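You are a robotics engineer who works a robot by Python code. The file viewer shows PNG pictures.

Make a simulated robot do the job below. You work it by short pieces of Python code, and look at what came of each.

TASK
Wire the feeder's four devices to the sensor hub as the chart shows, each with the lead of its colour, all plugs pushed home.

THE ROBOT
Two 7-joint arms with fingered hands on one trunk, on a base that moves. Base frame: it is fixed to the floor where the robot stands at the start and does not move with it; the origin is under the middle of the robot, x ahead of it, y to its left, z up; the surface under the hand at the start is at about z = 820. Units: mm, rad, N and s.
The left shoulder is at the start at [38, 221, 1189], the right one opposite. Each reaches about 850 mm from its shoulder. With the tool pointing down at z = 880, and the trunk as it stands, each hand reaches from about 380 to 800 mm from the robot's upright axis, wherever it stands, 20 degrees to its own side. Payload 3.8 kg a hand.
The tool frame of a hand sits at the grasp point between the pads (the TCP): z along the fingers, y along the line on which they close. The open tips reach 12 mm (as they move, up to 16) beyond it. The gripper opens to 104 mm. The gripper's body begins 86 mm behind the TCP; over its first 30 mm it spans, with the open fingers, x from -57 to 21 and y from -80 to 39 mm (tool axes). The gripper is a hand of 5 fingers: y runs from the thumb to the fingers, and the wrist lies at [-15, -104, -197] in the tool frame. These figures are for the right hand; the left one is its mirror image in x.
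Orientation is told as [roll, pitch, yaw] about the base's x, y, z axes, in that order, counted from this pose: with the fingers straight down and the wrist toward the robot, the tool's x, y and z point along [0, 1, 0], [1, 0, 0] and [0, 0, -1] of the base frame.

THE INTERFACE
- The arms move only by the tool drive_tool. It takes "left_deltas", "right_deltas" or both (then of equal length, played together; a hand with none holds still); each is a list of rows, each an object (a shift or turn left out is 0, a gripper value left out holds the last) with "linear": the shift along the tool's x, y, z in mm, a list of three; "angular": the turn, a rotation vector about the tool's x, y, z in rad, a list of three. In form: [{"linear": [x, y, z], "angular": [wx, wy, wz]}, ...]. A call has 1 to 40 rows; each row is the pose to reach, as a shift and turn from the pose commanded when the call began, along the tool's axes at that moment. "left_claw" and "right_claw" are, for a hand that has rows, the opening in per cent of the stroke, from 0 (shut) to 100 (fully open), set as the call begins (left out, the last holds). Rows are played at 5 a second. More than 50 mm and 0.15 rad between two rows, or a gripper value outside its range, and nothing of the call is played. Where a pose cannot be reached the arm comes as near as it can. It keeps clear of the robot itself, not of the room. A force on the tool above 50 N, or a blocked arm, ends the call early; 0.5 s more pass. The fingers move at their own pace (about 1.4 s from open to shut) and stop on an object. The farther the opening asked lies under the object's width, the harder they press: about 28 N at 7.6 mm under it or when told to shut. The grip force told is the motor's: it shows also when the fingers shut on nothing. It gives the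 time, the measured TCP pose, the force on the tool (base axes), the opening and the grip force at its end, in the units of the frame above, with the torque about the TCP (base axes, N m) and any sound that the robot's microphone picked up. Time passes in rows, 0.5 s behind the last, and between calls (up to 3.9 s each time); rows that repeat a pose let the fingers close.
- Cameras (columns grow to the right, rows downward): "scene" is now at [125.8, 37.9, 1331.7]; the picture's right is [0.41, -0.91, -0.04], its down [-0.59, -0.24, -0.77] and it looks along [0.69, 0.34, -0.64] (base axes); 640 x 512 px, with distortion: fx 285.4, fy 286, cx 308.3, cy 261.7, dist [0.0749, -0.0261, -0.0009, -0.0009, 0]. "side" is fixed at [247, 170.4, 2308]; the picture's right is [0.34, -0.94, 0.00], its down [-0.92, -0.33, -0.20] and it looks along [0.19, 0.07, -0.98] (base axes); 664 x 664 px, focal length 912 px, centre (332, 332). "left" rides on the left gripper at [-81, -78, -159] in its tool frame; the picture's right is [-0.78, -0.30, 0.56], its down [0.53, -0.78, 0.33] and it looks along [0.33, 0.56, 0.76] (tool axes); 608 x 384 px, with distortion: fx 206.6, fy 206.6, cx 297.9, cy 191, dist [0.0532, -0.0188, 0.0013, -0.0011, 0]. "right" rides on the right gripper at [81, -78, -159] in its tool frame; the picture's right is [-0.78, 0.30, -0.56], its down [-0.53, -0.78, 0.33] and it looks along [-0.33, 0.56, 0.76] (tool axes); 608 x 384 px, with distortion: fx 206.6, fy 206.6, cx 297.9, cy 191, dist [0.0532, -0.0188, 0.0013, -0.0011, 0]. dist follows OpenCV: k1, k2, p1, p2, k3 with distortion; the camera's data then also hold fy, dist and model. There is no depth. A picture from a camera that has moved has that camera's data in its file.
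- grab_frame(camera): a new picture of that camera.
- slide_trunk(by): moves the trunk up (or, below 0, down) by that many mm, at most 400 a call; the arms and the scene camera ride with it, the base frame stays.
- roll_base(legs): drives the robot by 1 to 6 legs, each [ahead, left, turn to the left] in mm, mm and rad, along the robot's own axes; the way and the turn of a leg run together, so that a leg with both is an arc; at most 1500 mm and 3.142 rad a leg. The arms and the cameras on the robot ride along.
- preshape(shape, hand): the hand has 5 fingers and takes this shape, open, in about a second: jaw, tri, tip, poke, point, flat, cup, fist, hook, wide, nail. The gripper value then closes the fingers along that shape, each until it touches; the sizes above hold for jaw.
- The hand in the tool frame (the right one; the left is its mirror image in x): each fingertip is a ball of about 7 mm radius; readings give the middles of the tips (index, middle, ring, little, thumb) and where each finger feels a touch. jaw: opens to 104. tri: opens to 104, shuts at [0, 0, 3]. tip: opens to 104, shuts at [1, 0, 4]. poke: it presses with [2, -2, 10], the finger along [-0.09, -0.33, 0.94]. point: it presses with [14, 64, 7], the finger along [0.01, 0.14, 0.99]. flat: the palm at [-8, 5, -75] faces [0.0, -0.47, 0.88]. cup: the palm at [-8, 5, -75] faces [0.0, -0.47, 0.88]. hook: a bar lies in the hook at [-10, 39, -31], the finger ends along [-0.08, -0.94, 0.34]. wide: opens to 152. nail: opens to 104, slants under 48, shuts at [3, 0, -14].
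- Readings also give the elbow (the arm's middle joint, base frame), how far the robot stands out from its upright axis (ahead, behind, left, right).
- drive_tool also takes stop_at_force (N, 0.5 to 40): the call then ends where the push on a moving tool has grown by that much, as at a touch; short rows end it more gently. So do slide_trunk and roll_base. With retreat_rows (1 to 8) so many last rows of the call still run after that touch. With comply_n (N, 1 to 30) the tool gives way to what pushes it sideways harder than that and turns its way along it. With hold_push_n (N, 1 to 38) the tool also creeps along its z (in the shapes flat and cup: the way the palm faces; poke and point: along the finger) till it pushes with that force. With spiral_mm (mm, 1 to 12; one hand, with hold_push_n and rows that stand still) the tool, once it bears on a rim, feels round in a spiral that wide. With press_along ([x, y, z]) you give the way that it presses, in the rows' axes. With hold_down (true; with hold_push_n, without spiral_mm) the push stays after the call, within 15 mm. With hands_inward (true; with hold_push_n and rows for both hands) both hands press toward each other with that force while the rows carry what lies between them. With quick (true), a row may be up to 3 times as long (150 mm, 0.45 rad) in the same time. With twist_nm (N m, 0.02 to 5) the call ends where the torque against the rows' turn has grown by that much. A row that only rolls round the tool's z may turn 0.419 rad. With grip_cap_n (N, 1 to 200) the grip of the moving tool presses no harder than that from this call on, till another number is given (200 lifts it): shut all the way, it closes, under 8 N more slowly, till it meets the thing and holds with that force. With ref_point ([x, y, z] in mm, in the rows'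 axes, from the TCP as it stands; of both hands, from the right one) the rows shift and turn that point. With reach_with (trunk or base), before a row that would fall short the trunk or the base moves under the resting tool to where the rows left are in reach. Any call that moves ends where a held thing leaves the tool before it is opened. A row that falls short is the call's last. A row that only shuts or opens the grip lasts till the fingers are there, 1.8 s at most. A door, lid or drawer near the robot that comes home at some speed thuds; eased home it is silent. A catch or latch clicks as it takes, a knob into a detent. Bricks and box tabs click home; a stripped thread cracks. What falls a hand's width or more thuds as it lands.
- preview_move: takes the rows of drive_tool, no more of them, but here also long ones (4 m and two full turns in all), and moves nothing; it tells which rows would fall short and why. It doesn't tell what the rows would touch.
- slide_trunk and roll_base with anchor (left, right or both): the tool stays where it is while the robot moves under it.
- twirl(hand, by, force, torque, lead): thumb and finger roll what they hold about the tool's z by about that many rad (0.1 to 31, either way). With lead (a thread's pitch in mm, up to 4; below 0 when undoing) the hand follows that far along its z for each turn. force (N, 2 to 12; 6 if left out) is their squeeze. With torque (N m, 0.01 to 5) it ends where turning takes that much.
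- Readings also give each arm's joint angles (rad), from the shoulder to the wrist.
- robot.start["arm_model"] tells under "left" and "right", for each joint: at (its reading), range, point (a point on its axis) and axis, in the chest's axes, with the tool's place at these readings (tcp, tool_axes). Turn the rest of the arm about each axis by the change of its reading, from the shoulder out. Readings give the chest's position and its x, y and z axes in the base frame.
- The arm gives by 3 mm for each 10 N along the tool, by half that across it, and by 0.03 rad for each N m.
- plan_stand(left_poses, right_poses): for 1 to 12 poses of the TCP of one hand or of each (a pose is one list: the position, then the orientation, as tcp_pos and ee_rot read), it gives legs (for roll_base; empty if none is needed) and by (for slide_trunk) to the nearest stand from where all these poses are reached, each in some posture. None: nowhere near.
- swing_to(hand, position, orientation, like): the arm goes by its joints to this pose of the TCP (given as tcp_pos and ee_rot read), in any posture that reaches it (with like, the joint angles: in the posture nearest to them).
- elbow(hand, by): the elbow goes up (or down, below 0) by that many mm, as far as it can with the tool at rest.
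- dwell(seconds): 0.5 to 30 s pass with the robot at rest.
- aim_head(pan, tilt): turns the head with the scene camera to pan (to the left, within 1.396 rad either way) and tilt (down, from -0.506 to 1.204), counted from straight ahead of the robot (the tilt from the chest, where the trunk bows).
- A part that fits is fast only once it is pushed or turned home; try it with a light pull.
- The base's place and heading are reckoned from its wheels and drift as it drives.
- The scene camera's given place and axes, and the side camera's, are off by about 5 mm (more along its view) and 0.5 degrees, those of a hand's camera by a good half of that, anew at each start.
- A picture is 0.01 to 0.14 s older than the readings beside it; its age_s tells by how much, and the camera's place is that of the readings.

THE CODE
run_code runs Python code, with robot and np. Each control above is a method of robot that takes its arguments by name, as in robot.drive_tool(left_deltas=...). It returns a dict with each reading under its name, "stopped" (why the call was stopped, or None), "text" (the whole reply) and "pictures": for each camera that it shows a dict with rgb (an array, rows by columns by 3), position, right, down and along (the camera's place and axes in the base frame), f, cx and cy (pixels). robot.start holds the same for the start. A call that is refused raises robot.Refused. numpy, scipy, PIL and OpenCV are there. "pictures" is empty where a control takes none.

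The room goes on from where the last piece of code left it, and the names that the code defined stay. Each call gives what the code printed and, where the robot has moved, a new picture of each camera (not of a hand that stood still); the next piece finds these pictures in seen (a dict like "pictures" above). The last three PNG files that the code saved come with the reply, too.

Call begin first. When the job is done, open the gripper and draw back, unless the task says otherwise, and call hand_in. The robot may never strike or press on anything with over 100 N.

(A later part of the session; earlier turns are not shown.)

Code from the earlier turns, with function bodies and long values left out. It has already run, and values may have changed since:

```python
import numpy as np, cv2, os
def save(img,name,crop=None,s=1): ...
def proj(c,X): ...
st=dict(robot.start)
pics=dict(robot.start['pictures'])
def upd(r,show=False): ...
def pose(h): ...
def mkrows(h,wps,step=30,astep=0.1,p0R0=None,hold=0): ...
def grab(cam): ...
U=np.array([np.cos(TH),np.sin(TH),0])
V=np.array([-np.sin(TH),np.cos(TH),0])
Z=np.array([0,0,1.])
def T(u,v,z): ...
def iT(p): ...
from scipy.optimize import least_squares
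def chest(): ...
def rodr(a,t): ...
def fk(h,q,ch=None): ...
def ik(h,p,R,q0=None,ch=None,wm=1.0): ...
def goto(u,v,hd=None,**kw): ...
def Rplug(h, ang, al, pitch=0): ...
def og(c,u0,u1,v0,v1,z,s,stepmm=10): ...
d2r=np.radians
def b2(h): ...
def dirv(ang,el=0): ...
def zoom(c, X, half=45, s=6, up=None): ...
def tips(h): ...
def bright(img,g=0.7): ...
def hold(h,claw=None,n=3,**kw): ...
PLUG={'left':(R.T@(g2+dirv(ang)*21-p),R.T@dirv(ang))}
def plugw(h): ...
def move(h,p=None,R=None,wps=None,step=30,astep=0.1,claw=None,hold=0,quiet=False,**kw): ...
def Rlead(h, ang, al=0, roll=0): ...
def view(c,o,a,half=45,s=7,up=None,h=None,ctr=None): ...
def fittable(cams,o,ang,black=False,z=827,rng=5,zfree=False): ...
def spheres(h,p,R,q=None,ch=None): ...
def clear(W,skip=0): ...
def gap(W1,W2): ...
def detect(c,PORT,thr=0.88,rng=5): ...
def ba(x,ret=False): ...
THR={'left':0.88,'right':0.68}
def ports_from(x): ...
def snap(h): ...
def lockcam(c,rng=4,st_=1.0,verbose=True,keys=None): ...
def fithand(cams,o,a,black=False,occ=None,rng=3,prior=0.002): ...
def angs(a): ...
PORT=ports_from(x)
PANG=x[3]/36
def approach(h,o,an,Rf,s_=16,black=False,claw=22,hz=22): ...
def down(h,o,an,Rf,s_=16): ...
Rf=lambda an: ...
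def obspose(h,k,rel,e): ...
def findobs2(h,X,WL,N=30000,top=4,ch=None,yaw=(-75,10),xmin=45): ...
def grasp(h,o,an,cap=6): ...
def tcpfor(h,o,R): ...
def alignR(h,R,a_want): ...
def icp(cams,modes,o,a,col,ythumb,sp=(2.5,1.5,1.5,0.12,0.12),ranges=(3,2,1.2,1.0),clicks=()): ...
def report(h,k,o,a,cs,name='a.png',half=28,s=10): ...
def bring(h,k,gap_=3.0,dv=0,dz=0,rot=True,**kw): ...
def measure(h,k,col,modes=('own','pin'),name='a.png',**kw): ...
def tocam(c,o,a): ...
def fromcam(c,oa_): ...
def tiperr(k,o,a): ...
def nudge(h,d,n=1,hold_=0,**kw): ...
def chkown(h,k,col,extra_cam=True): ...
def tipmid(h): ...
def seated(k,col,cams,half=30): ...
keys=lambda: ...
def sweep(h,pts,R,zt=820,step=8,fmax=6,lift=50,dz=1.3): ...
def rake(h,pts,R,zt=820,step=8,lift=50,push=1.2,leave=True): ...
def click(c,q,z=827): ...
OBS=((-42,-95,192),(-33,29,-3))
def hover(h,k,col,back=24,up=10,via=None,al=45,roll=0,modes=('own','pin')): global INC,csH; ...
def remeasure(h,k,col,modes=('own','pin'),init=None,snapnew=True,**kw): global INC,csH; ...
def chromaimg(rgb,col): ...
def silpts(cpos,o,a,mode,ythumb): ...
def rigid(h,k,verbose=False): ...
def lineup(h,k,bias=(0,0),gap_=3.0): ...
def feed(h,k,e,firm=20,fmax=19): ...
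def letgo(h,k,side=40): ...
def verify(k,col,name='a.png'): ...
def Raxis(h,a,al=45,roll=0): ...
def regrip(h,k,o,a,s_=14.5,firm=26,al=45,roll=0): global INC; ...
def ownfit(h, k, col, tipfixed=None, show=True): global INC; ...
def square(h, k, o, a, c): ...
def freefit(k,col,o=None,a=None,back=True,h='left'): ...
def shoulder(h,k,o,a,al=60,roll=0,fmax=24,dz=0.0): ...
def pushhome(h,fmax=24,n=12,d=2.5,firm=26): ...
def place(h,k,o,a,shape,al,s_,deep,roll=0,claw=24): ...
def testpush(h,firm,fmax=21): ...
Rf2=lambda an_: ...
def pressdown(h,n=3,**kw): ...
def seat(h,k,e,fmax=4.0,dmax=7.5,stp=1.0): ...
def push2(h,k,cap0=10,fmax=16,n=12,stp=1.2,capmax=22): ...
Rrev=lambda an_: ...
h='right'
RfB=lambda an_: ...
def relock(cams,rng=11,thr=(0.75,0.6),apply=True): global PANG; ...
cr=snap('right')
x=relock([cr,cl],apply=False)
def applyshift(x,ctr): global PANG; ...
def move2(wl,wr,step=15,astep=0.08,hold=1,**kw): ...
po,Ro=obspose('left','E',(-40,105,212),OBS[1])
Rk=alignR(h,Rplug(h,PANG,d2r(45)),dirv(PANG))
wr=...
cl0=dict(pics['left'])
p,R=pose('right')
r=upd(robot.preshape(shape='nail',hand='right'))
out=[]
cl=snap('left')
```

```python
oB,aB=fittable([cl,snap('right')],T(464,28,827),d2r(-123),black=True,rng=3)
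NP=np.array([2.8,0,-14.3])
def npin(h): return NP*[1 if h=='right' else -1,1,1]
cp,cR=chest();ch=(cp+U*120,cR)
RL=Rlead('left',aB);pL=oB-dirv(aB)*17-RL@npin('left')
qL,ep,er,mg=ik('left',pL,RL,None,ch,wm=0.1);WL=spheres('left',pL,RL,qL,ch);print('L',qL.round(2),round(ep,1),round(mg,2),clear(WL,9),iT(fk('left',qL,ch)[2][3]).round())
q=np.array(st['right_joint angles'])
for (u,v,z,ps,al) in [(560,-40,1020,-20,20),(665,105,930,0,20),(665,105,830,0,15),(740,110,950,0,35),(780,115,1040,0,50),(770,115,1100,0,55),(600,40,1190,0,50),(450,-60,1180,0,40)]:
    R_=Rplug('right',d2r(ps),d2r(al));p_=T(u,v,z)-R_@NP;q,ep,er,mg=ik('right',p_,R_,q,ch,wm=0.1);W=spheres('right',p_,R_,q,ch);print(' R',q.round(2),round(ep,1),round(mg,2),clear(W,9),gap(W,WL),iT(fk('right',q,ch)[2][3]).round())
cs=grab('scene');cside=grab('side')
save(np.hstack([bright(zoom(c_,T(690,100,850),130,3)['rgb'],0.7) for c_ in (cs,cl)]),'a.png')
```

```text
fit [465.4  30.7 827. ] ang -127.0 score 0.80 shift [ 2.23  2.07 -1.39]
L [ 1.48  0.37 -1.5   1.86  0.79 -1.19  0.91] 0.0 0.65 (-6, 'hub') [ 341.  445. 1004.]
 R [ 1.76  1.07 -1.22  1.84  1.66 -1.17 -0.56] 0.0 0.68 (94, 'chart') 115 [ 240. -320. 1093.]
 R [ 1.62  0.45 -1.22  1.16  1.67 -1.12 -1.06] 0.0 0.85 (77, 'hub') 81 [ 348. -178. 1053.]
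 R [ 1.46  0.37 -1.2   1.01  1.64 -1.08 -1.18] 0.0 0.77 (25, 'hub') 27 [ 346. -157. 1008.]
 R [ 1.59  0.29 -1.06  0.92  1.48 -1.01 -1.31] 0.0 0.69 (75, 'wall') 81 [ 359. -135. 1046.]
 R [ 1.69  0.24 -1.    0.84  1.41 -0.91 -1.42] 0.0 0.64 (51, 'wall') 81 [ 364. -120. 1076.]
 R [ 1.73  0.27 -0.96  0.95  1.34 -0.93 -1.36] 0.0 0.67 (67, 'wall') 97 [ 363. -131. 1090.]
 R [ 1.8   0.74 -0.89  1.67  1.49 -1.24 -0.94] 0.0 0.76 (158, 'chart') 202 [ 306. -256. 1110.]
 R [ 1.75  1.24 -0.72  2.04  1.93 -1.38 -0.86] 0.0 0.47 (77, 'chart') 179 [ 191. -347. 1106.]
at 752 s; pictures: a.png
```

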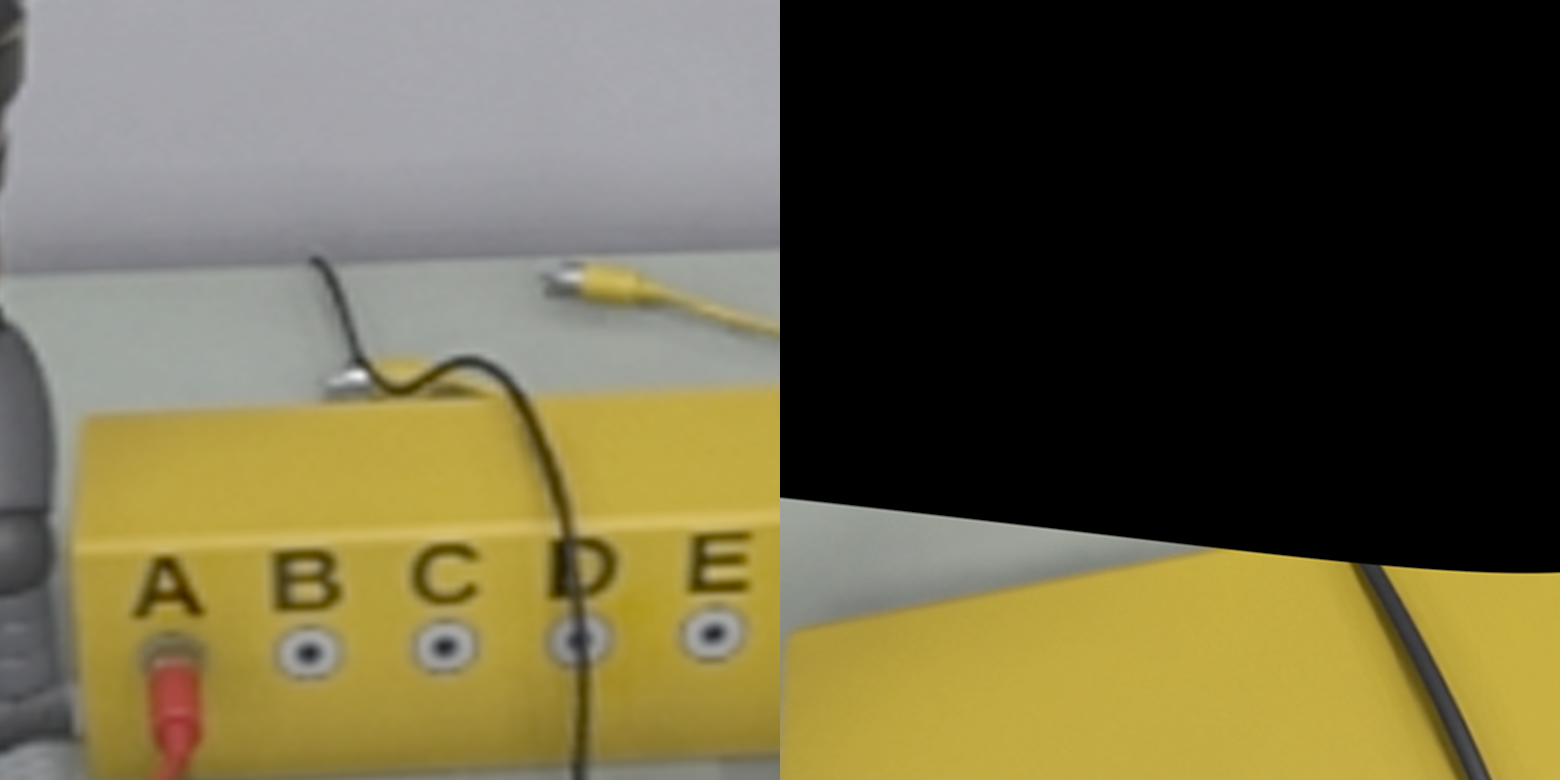

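```python
RL0=Rplug('left',d2r(10),d2r(20))
RR=Rplug('right',aB,0)
r=move2([(T(430,215,960),None),(T(440,200,1010),RL0)],[(T(370,-20,960),RR)],step=20)
upd(robot.preshape(shape='nail',hand='left'));hold('left',35,2);hold('right',22,2)
cp,cR=chest();ch=(cp+U*120,cR)
pR=oB-dirv(aB)*17-RR@NP
qR,ep,er,mg=ik('right',pR,RR,None,ch,wm=0.1);WR=spheres('right',pR,RR,qR,ch);print('R',qR.round(2),round(ep,1),round(mg,2),clear(WR,9),iT(fk('right',qR,ch)[2][3]).round())
q=np.array(st['left_joint angles'])
for (u,v,z,ps,al) in [(560,200,1020,10,20),(685,110,930,0,20),(685,110,830,0,15),(740,110,950,0,35),(770,115,1040,0,50),(760,115,1100,0,55),(600,100,1190,0,50),(450,100,1180,0,40)]:
    R_=Rplug('left',d2r(ps),d2r(al));p_=T(u,v,z)-R_@npin('left');q,ep,er,mg=ik('left',p_,R_,q,ch,wm=0.1);W=spheres('left',p_,R_,q,ch);print(' L',q.round(2),round(ep,1),round(mg,2),clear(W,9),gap(W,WR),iT(fk('left',q,ch)[2][3]).round())
```

```text
L t756 p [ 439.9  198.4 1010.8] F [ 0.7 -0.6  0.6] open 24.2 g 0.0 elb [ 184.  545. 1101.] q [ 1.8   0.75 -1.26  1.77  1.61 -1.16 -0.47]
R t756 p [369.2 -19.4 960.6] F [ 0.  -0.4  0.2] open 0.0 g 8.3 elb [ 167. -274. 1104.] q [ 1.84  0.85 -1.39  2.15  1.08 -1.93  1.8 ]
R [ 1.62  0.65 -1.65  2.11  0.81 -1.82  2.07] 0.0 0.19 (24, 'table') [ 322. -229. 1043.]
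 L [ 1.75  0.73 -1.2   1.74  1.57 -1.19 -0.5 ] 0.0 0.77 (134, 'hub') 76 [ 307.  540. 1087.]
 L [ 1.67  0.17 -1.24  0.87  1.64 -1.1  -1.1 ] 0.0 0.57 (93, 'hub') 66 [ 363.  388. 1063.]
 L [ 1.53  0.06 -1.2   0.64  1.63 -1.07 -1.26] 0.0 0.46 (25, 'hub') 60 [ 358.  357. 1023.]
 L [ 1.64  0.09 -1.1   0.76  1.45 -0.97 -1.27] 0.0 0.5 (75, 'wall') 83 [ 364.  369. 1057.]
 L [ 1.72  0.11 -1.04  0.8   1.35 -0.87 -1.33] 0.0 0.51 (61, 'wall') 118 [ 365.  374. 1081.]
 L [ 1.76  0.14 -1.    0.91  1.27 -0.9  -1.27] 0.0 0.55 (77, 'wall') 137 [ 364.  385. 1095.]
 L [ 1.77  0.26 -0.83  1.52  1.12 -1.34 -0.77] 0.0 0.67 (166, 'dome') 168 [ 359.  423. 1102.]
 L [ 1.85  0.4  -0.85  1.93  1.34 -1.51 -0.33] 0.0 0.49 (189, 'dome') 125 [ 347.  459. 1123.]
at 761 s; pictures: scene, right, left, side
```

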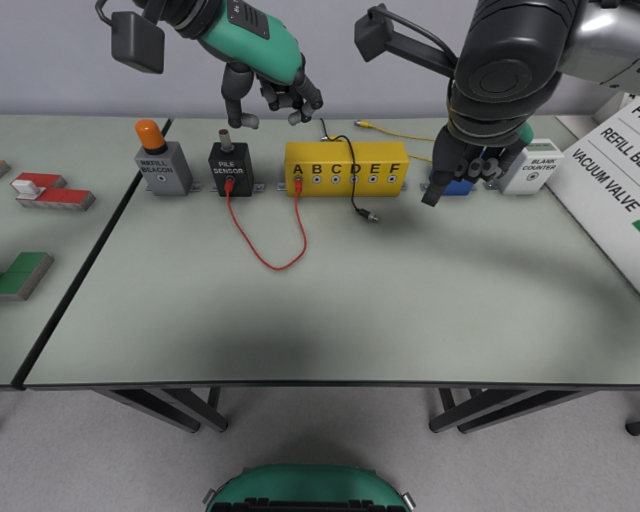

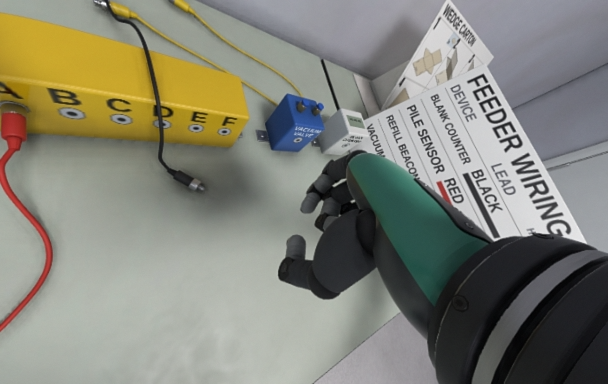

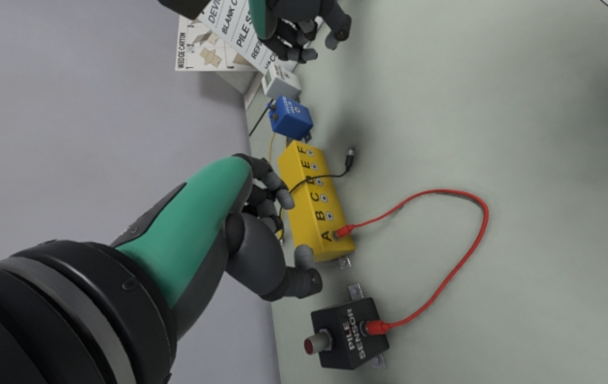

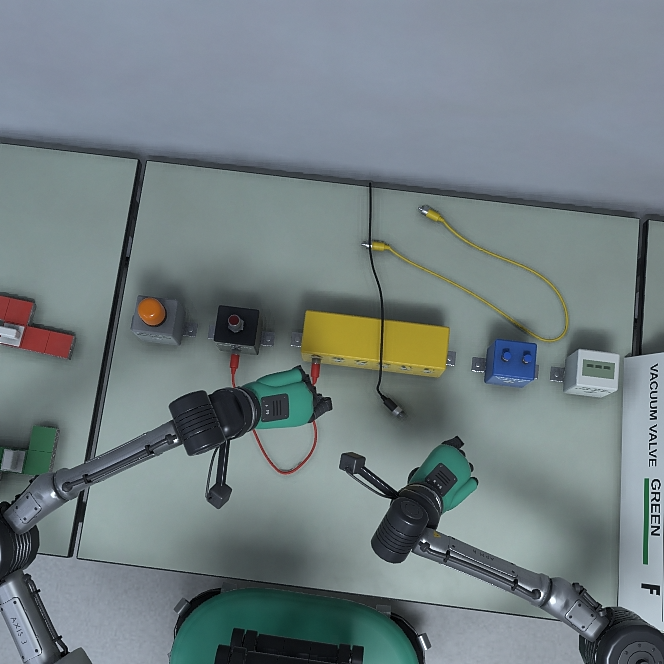

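```python
goto(0,143,stop_at_force=15)
h='right'
def napproach(h,o,an,Rf,s_=17,black=False,hz=24,claw=22):
    g=o-dirv(an)*s_;Rk=Rf(an)
    move(h,g+Z*hz-Rk@npin(h),Rk,step=14,astep=0.08,hold=2,claw=claw,quiet=True)
    c=snap(h);o,an=fittable([c],o,an,black,rng=4);return o,an,c
def ndown(h,o,an,Rf,s_=17):
    g=o-dirv(an)*s_;Rk=Rf(an)
    move(h,g+Z*9-Rk@npin(h),Rk,step=5,stop_at_force=2.5,quiet=True)
    move(h,g-Z*3-Rk@npin(h),Rk,step=1.2,stop_at_force=2.0,quiet=True)
    b2(h);print(' touch',st.get(h+'_touch'),'tips',[iT(t).round(1) for t in tips(h)[[0,4]]],'want',iT(g).round(1))
    return snap(h)
RfN=lambda an_:Rplug('right',an_,0)
oB,aB,c1=napproach(h,oB,aB,RfN,black=True)
c2=ndown(h,oB,aB,RfN)
cl=snap('left')
save(np.hstack([view(c_,oB,dirv(aB),h=h,half=45,s=6)['rgb'] for c_ in (c1,c2,cl)]),'a.png')
```

```text
> stops so far: 1
base [  0.66 137.61   0.  ] 0.233
fit [465.7  30.1 827. ] ang -124.6 score 0.80 shift [-0.22 -0.23  0.82]
STOPPED: stopped in row 11 (right hand): the force on the tool changed by as much as was asked; the commanded pose now lies on the row's line, as far along as the tool got
R t770 p [472.8  41.7 812.8] F [ 0.2 -0.   2.2] open 22.1 g 0.0 elb [ 320. -230. 1066.] q [ 1.72  0.65 -1.74  2.12  0.85 -1.75  2.08]
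 touch [[6.1, 14.6, -7.1], None, None, None, None] tips [array([488.9,  33.9, 826.9]), array([459.2,  54. , 826.9])] want [475.3  44.1 827. ]
at 770 s; pictures: scene, right, left, side, a.png
```

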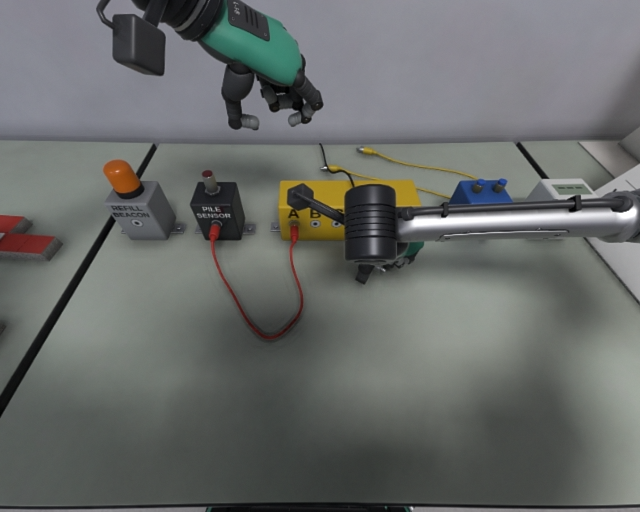

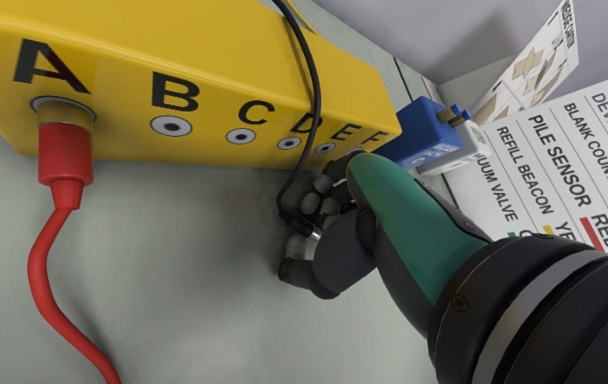

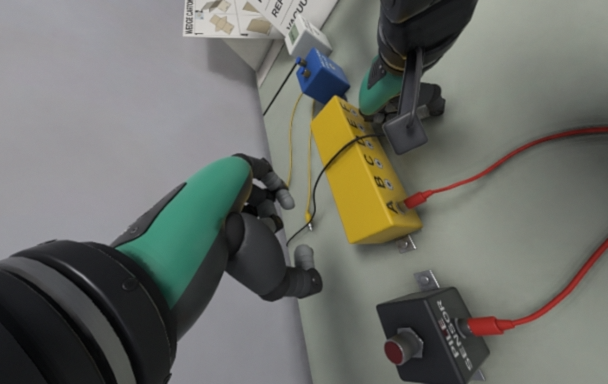

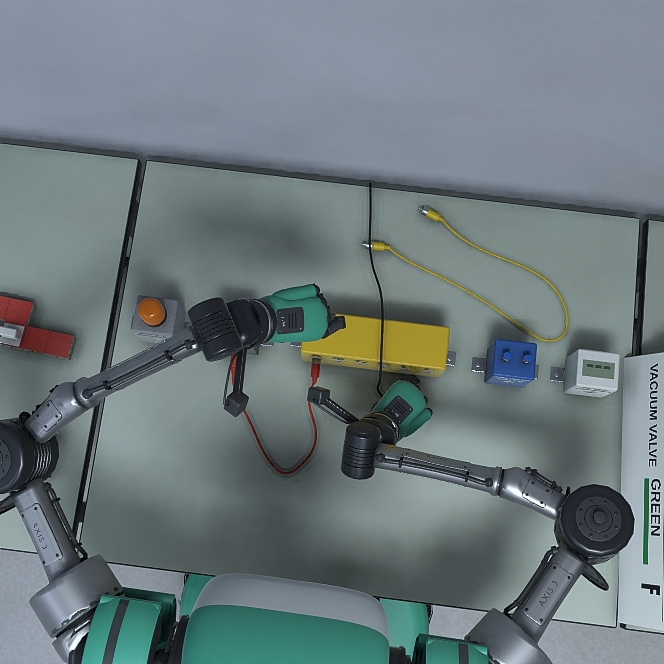

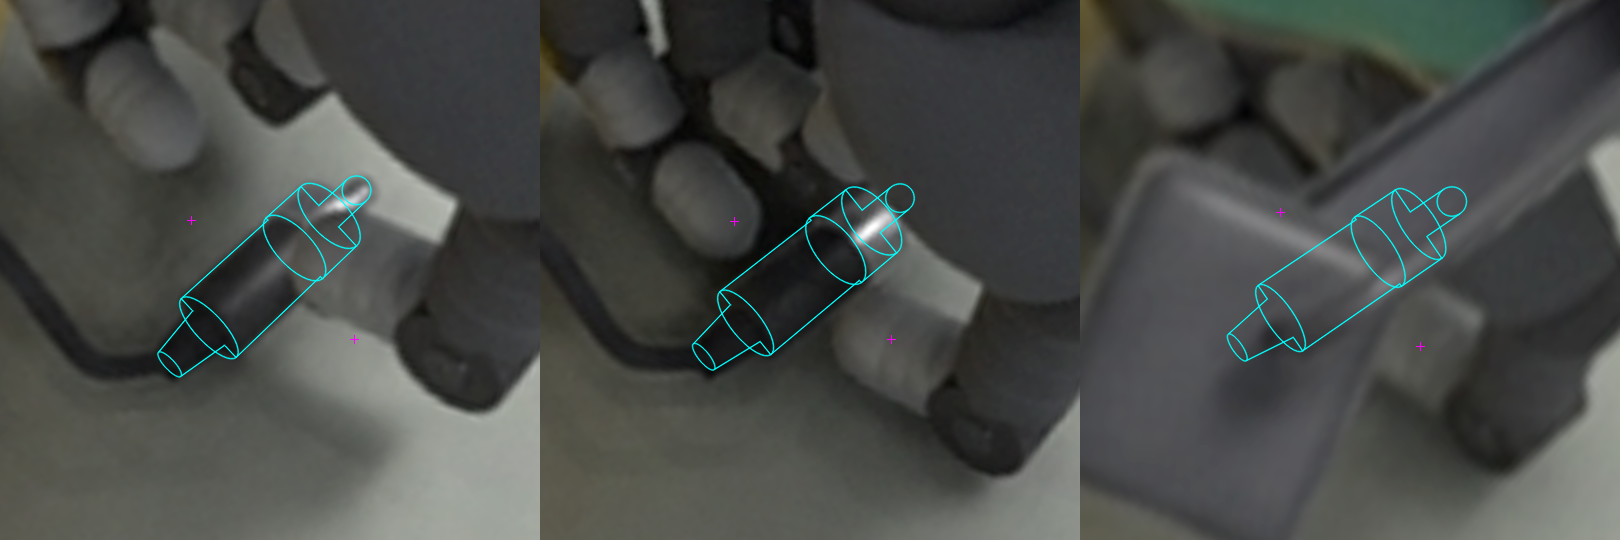

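```python
def ngrasp(h,o,an,cap=6):
    hold(h,None,2,hold_push_n=3)
    r=hold(h,0,5,grip_cap_n=cap,hold_push_n=3);p,R=pose(h);a=dirv(an)
    al_=R.T@a;ol=R.T@(o-p);m=(np.array(st[h+'_fingertips'][0])+st[h+'_fingertips'][4])/2
    s_=(ol-m)@al_;al_[1]=0;al_/=np.linalg.norm(al_)
    PLUG[h]=(m+al_*s_,al_);print('grasp s=%.1f'%s_,'open',st[h+'_opening'],'g',st[h+'_gripper_force'],st.get(h+'_touch'),[st[h+'_fingertips'][i] for i in (0,4)])
ngrasp(h,oB,aB,6)
p,R=pose(h);move(h,p+Z*20-U*8,None,step=7,hold=1);print(st.get(h+'_touch'),[st[h+'_fingertips'][i] for i in (0,4)])
c1=snap(h)
hold(h,0,3,grip_cap_n=12);b2(h);print(st.get(h+'_touch'),[st[h+'_fingertips'][i] for i in (0,4)])
c2=snap(h)
save(np.hstack([view(c_,*plugw(h),h=h,half=36,s=8)['rgb'] for c_ in (c1,c2)]),'a.png')
```

```text
grasp s=17.0 open 9.9 g 5.9 [[3.2, 9.4, -11.5], None, None, None, [2.8, -7.3, -14.9]] [[3.2, 11.1, -14.0], [3.1, -14.2, -15.1]]
R t774 p [465.5  41.  831.7] F [ 0.6  0.3 -0.3] open 9.3 g 5.9 elb [ 320. -236. 1069.] q [ 1.74  0.67 -1.7   2.16  0.89 -1.79  2.08]
[[3.1, 6.2, -13.7], None, None, None, [2.4, -8.1, -14.8]] [[3.2, 11.1, -14.0], [2.6, -13.8, -15.8]]
R t775 p [465.8  40.9 831.4] F [ 0.5  0.1 -0.8] open 9.4 g 11.6 elb [ 320. -236. 1069.] q [ 1.74  0.67 -1.7   2.15  0.89 -1.79  2.08]
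[[4.2, 5.2, -14.8], None, None, None, [2.5, -7.6, -15.2]] [[4.1, 10.0, -13.7], [3.2, -13.2, -15.6]]
at 775 s; pictures: scene, right, side, a.png
```

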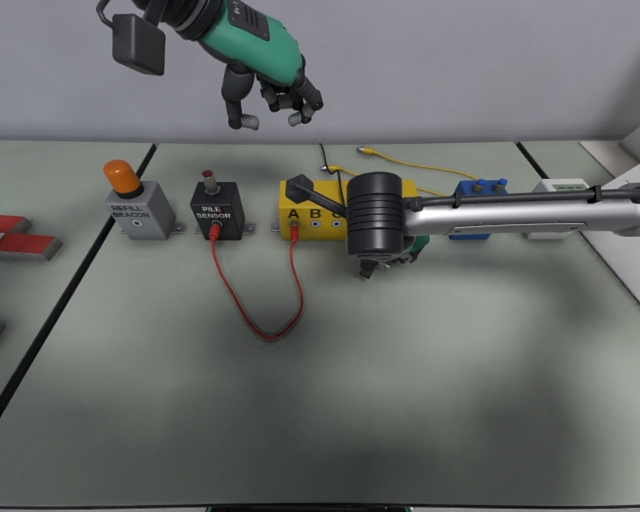

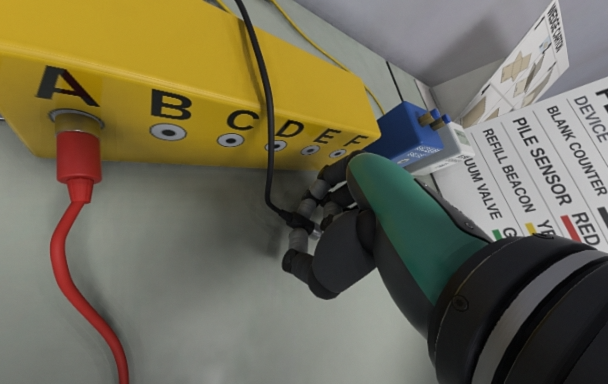

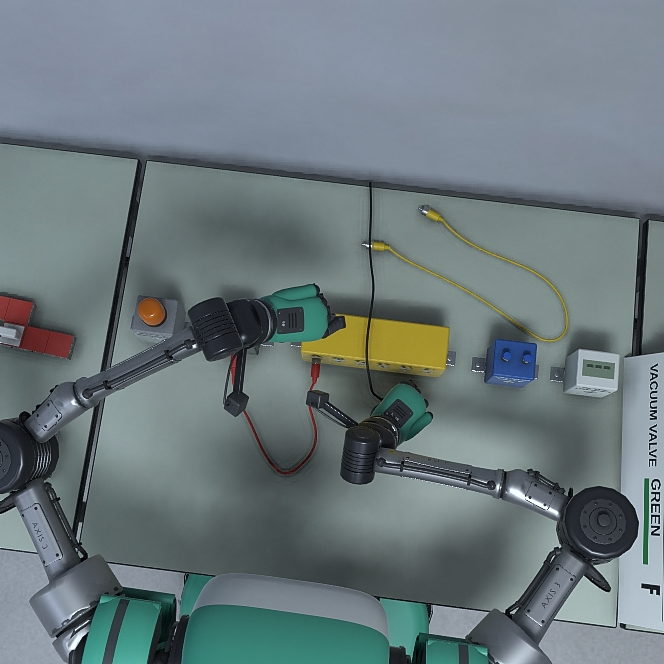

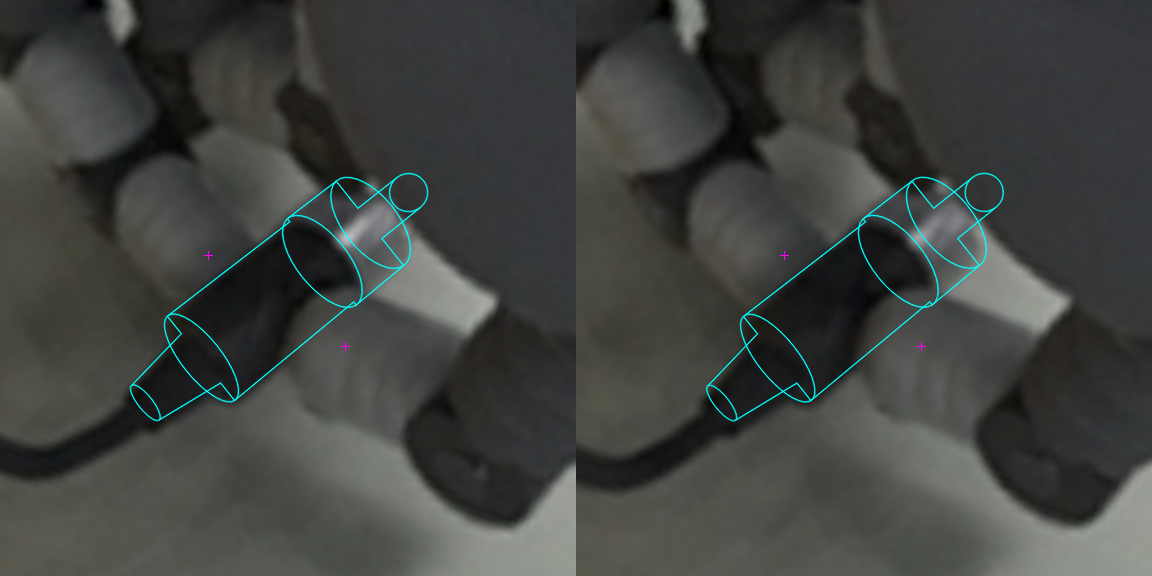

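```python
pics.update(seen);cs=pics['scene'];cside=pics['side']
RLr=Rplug('left',d2r(8),d2r(20))
move('left',wps=[(T(660,150,975)-RLr@npin('left'),RLr),(T(690,112,915)-RLr@npin('left'),RLr)],step=20,hold=1,claw=40)
cl=snap('left');cr=snap('right')
save(np.hstack([og(cside,590,860,40,200,835,3,20),og(cs,590,860,40,200,835,3,20),og(cl,590,860,40,200,835,3,20)]),'a.png')
```

```text
L t780 p [698.9 113.  903. ] F [-0.  -0.6  0.5] open 42.2 g 0.0 elb [ 359.  396. 1061.] q [ 1.67  0.19 -1.31  0.91  1.58 -1.   -0.92]
at 780 s; pictures: scene, left, side, a.png
```

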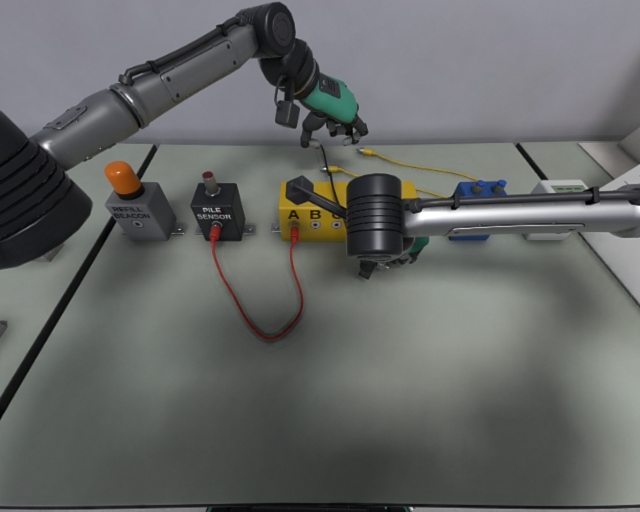

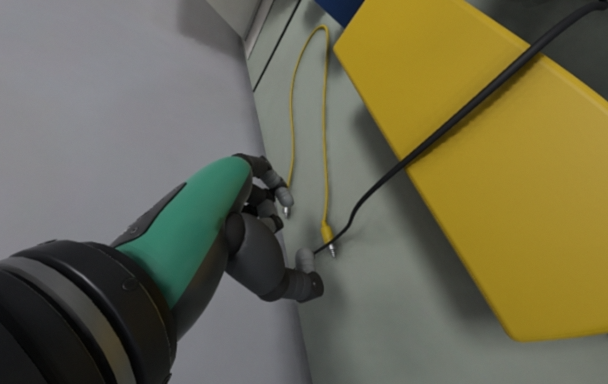

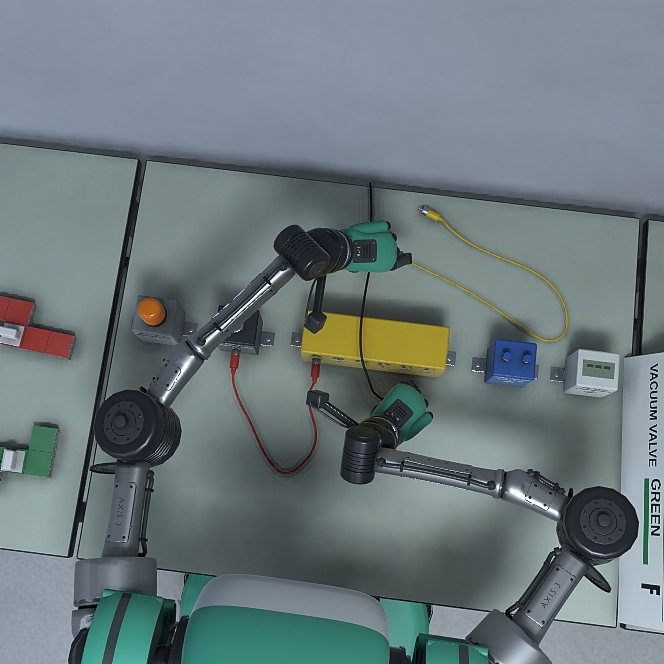

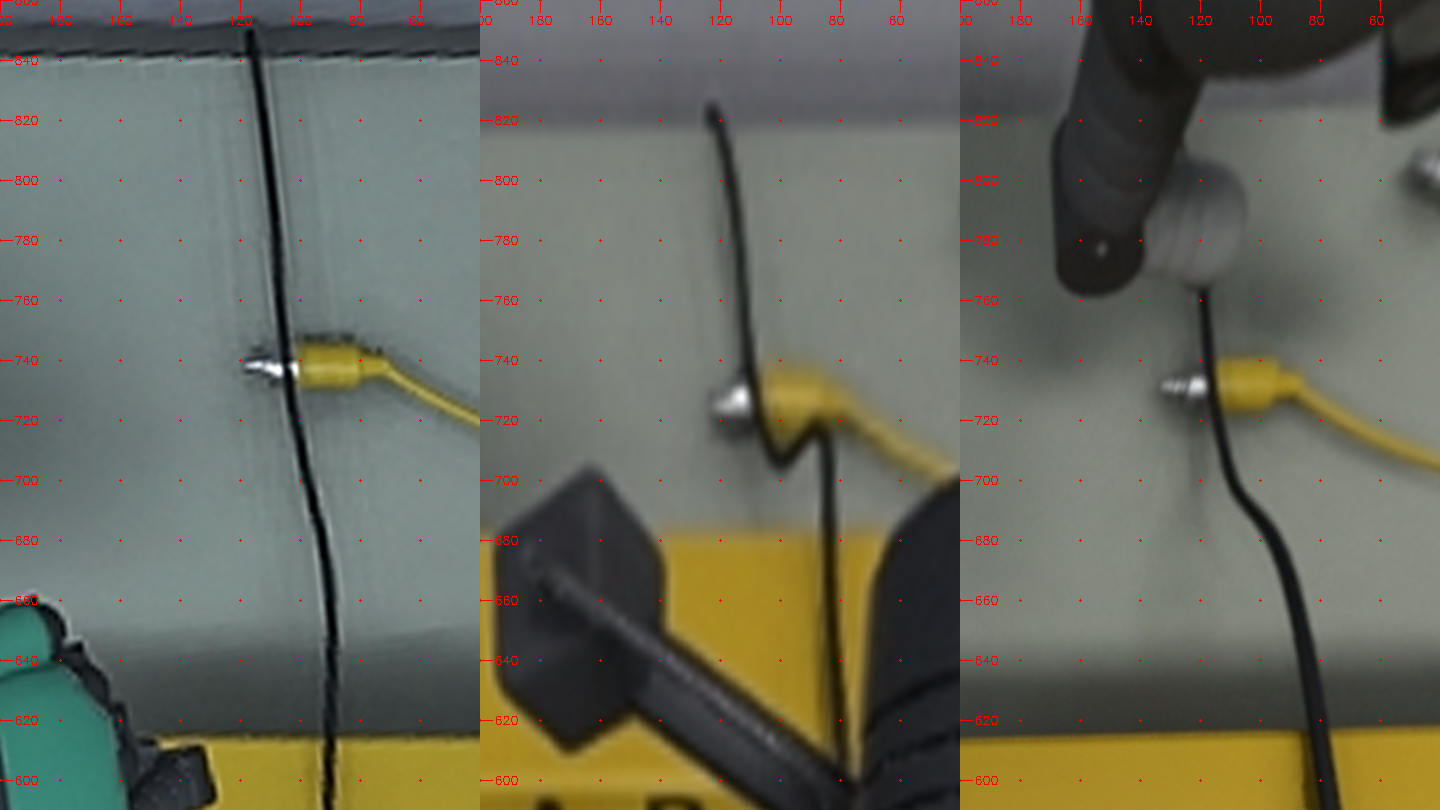

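```python
g=T(696,118,831)
move('left',g-RLr@npin('left'),RLr,step=8,stop_at_force=3)
hold('left',0,4,grip_cap_n=8);b2('left');print(st.get('left_touch'),st['left_fingertips'])
c1=snap('left')
R2=Rplug('left',d2r(5),d2r(30))
move('left',T(705,118,900)-R2@npin('left'),R2,step=10,hold=1);print(st.get('left_touch'));b2('right')
c2=snap('left')
save(np.hstack([bright(zoom(c_,c_['tp']+c_['tR']@npin('left'),60,5)['rgb'],0.65) for c_ in (c1,c2)]),'a.png')
```

```text
L t784 p [704.1 119.8 819.4] F [ 0.4 -0.1  1.1] open 42.2 g 0.1 elb [ 356.  388. 1026.] q [ 1.55  0.17 -1.34  0.84  1.59 -0.89 -1.04]
L t787 p [704.5 119.9 818.9] F [-0.6 -0.2 -0.5] open 0.2 g 7.7 elb [ 358.  384. 1025.] q [ 1.55  0.17 -1.34  0.83  1.59 -0.89 -1.04]
[[-2.2, 9.9, 7.7], None, None, None, [-1.2, -6.0, 4.3]] [[-3.6, 3.7, -13.1], [7.7, -4.1, -50.1], [23.7, -7.0, -57.9], [36.2, -8.2, -63.4], [-2.0, -6.3, -14.1]]
L t790 p [713.5 118.4 887.1] F [-0.2 -0.1 -0.2] open 0.2 g 7.9 elb [ 357.  411. 1052.] q [ 1.64  0.25 -1.36  1.02  1.51 -0.85 -0.98]
[[-2.2, 9.9, 7.7], None, None, None, [-1.2, -6.0, 4.3]]
R t790 p [465.9  40.9 831.3] F [-0.   0.3  0.6] open 7.9 g 12.4 elb [ 323. -233. 1072.] q [ 1.74  0.67 -1.7   2.15  0.89 -1.79  2.08]
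at 790 s; pictures: scene, left, side, a.png
```

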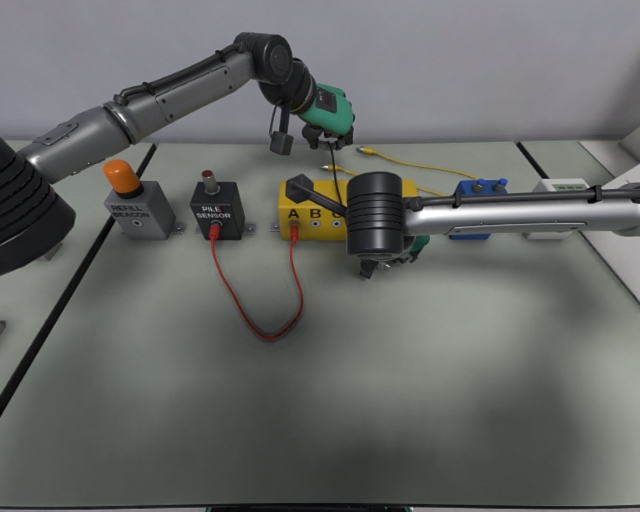

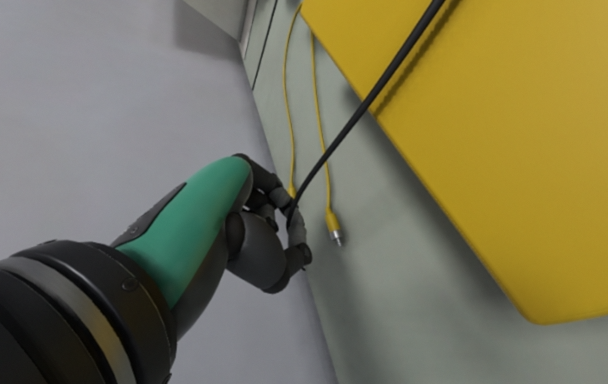

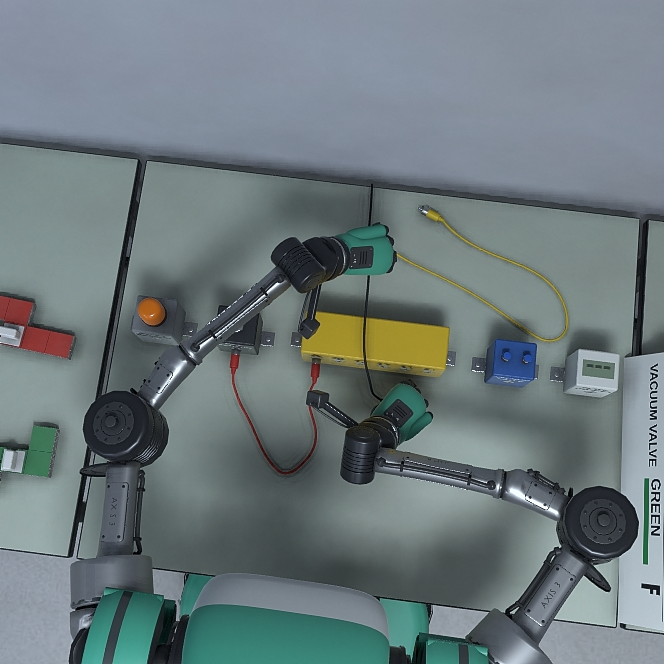

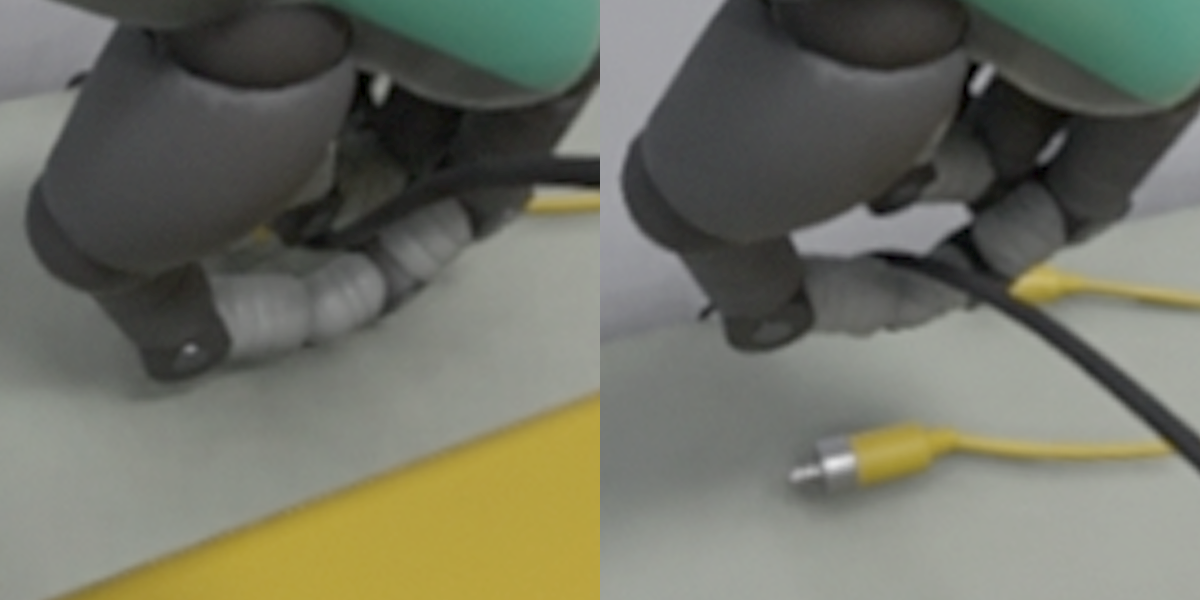

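```python
def both(wl,wr,stepl=12,stepr=12,hold=1,**kw):
    rl=mkrows('left',wl,stepl,0.08,hold=0);rr=mkrows('right',wr,stepr,0.08,hold=0);n=max(len(rl),len(rr))+hold
    rl+=[rl[-1]]*(n-len(rl));rr+=[rr[-1]]*(n-len(rr));assert n<=40,n
    r=upd(robot.drive_tool(left_deltas=rl,right_deltas=rr,**kw))
    for l in r['text'].split('\n'):
        if 'out of reach' in l or 'heard' in l: print('  !',l)
    b2('left');b2('right');return r
def gaps(pl,Rl,pr,Rr):
    ql,e1,_,m1=ik('left',pl,Rl,wm=0.1);qr,e2,_,m2=ik('right',pr,Rr,wm=0.1);Wl=spheres('left',pl,Rl,ql);Wr=spheres('right',pr,Rr,qr)
    print('  ik',round(e1),round(m1,2),round(e2),round(m2,2),'gap',gap(Wl,Wr),clear(Wl,9),clear(Wr,9));return gap(Wl,Wr)
pr,Rr=pose('right')
R3=Rplug('left',d2r(3),d2r(48))
pl=T(765,120,975)-R3@npin('left');pr1=pr+Z*45
gaps(pl,R3,pr1,Rr);gaps(pl+Z*90,R3,pr+Z*110,Rr)
hold('left',0,1,grip_cap_n=14)
r=both([(pl,R3)],[(pr1,None)],stepl=10,stepr=4,stop_at_force=3)
cs=grab('scene');save(bright(zoom(cs,T(790,118,890),130,3)['rgb'],0.7),'a.png')
```

```text
ik 0 0.58 0 0.22 gap 95 (63, 'wall') (36, 'hub')
  ik 0 0.52 0 0.12 gap 92 (63, 'wall') (79, 'hub')
STOPPED: stopped in row 9 (right hand): the force on the tool changed by as much as was asked; the commanded pose now lies on the row's line, as far along as the tool got
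L t795 p [756.9 119.4 942.2] F [-2.6 -0.3 -1.3] open 0.2 g 13.8 elb [ 359.  403. 1064.] q [ 1.68  0.23 -1.32  0.96  1.45 -0.76 -1.1 ]
R t795 p [467.3  40.6 860.8] F [2.3 0.8 0.6] open 7.8 g 11.9 elb [ 321. -235. 1077.] q [ 1.77  0.67 -1.64  2.17  0.95 -1.84  2.05]
at 796 s; pictures: scene, right, left, side, a.png
```

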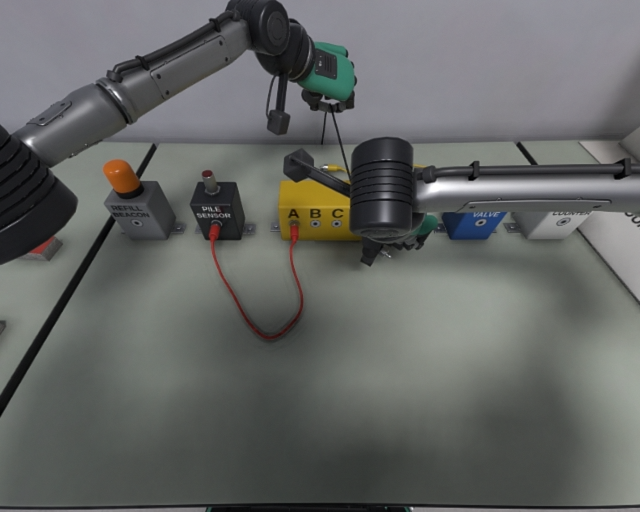

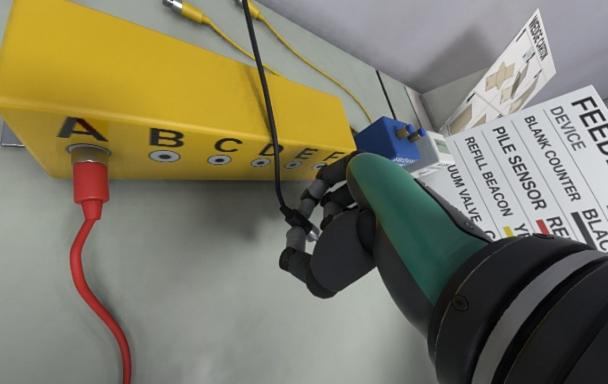

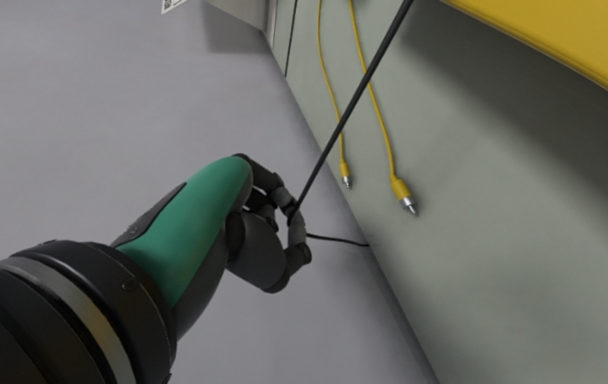

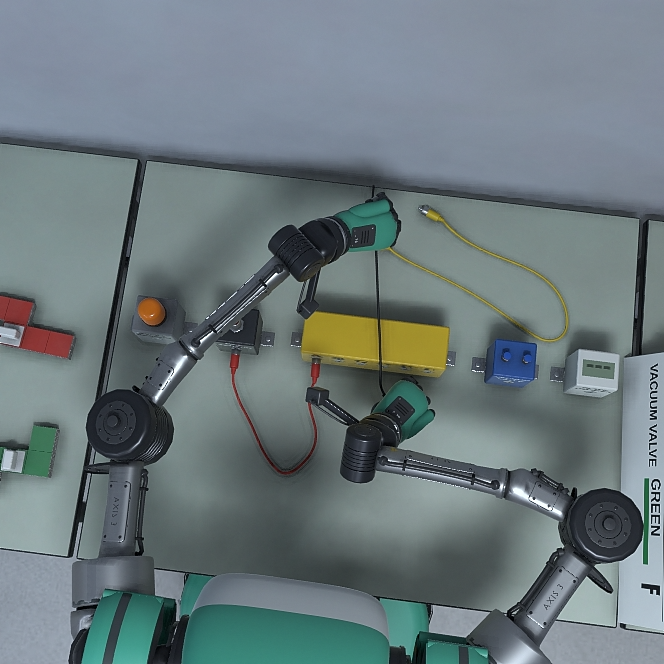

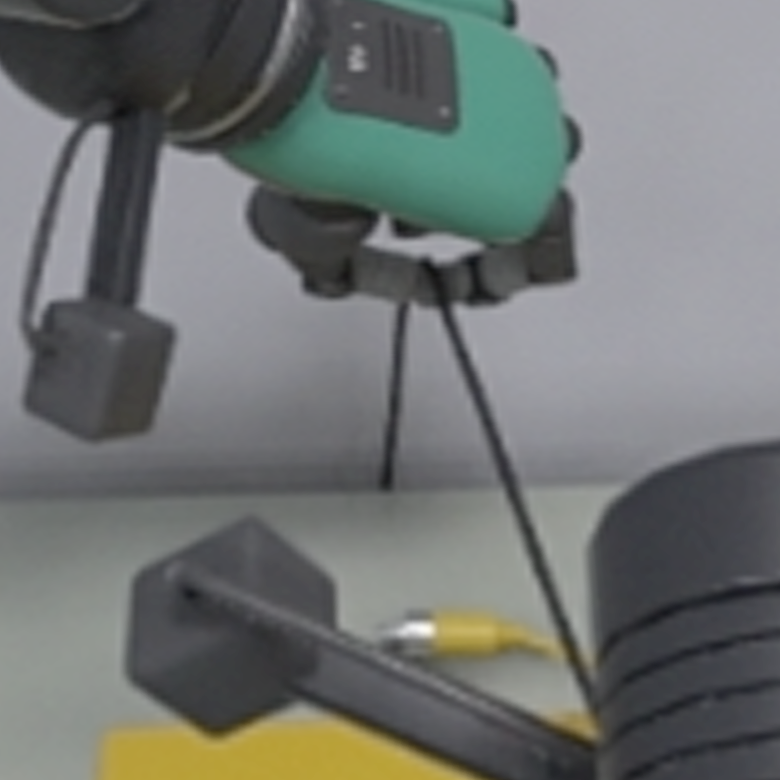

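```python
def rpose(u,v,z,ps=-110,al=-10):
    R_=Rplug('right',d2r(ps),d2r(al));return T(u,v,z)-R_@NP,R_
def lpose(u,v,z,ps=3,al=48):
    R_=Rplug('left',d2r(ps),d2r(al));return T(u,v,z)-R_@npin('left'),R_
for a_,b_ in [((745,119,955),(475,45,945)),((750,119,1030),(495,45,1005)),((750,119,1100),(500,45,1070))]:
    gaps(*lpose(*a_),*rpose(*b_))
move('right',wps=[rpose(470,43,925,-118,-5),rpose(485,45,960)],step=10,stop_at_force=3)
r=both([lpose(750,119,1030)],[rpose(495,45,1010)],stepl=8,stepr=6,stop_at_force=2.5)
cs=grab('scene');save(bright(zoom(cs,T(790,118,890),130,3)['rgb'],0.7),'a.png')
```

```text
ik 0 0.67 0 0.22 gap 137 (64, 'hub') (61, 'hub')
  ik 0 0.61 0 0.34 gap 124 (78, 'wall') (114, 'hub')
  ik 0 0.54 0 0.25 gap 117 (78, 'wall') (167, 'chart')
R t804 p [483.6  46.3 945.1] F [ 0.9  0.7 -0.1] open 8.0 g 12.2 elb [ 285. -282. 1106.] q [ 1.87  0.87 -1.48  2.25  1.05 -1.61  1.76]
L t808 p [ 761.5  119.1 1022.2] F [ 0.1 -1.5  0.3] open 0.2 g 14.3 elb [ 361.  405. 1098.] q [ 1.79  0.23 -1.29  0.98  1.44 -0.8  -1.1 ]
R t808 p [494.6  43.3 994. ] F [-0.2 -0.5 -0.1] open 7.9 g 12.0 elb [ 287. -277. 1124.] q [ 1.93  0.84 -1.4   2.17  1.15 -1.66  1.68]
at 809 s; pictures: scene, right, left, side, a.png
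```

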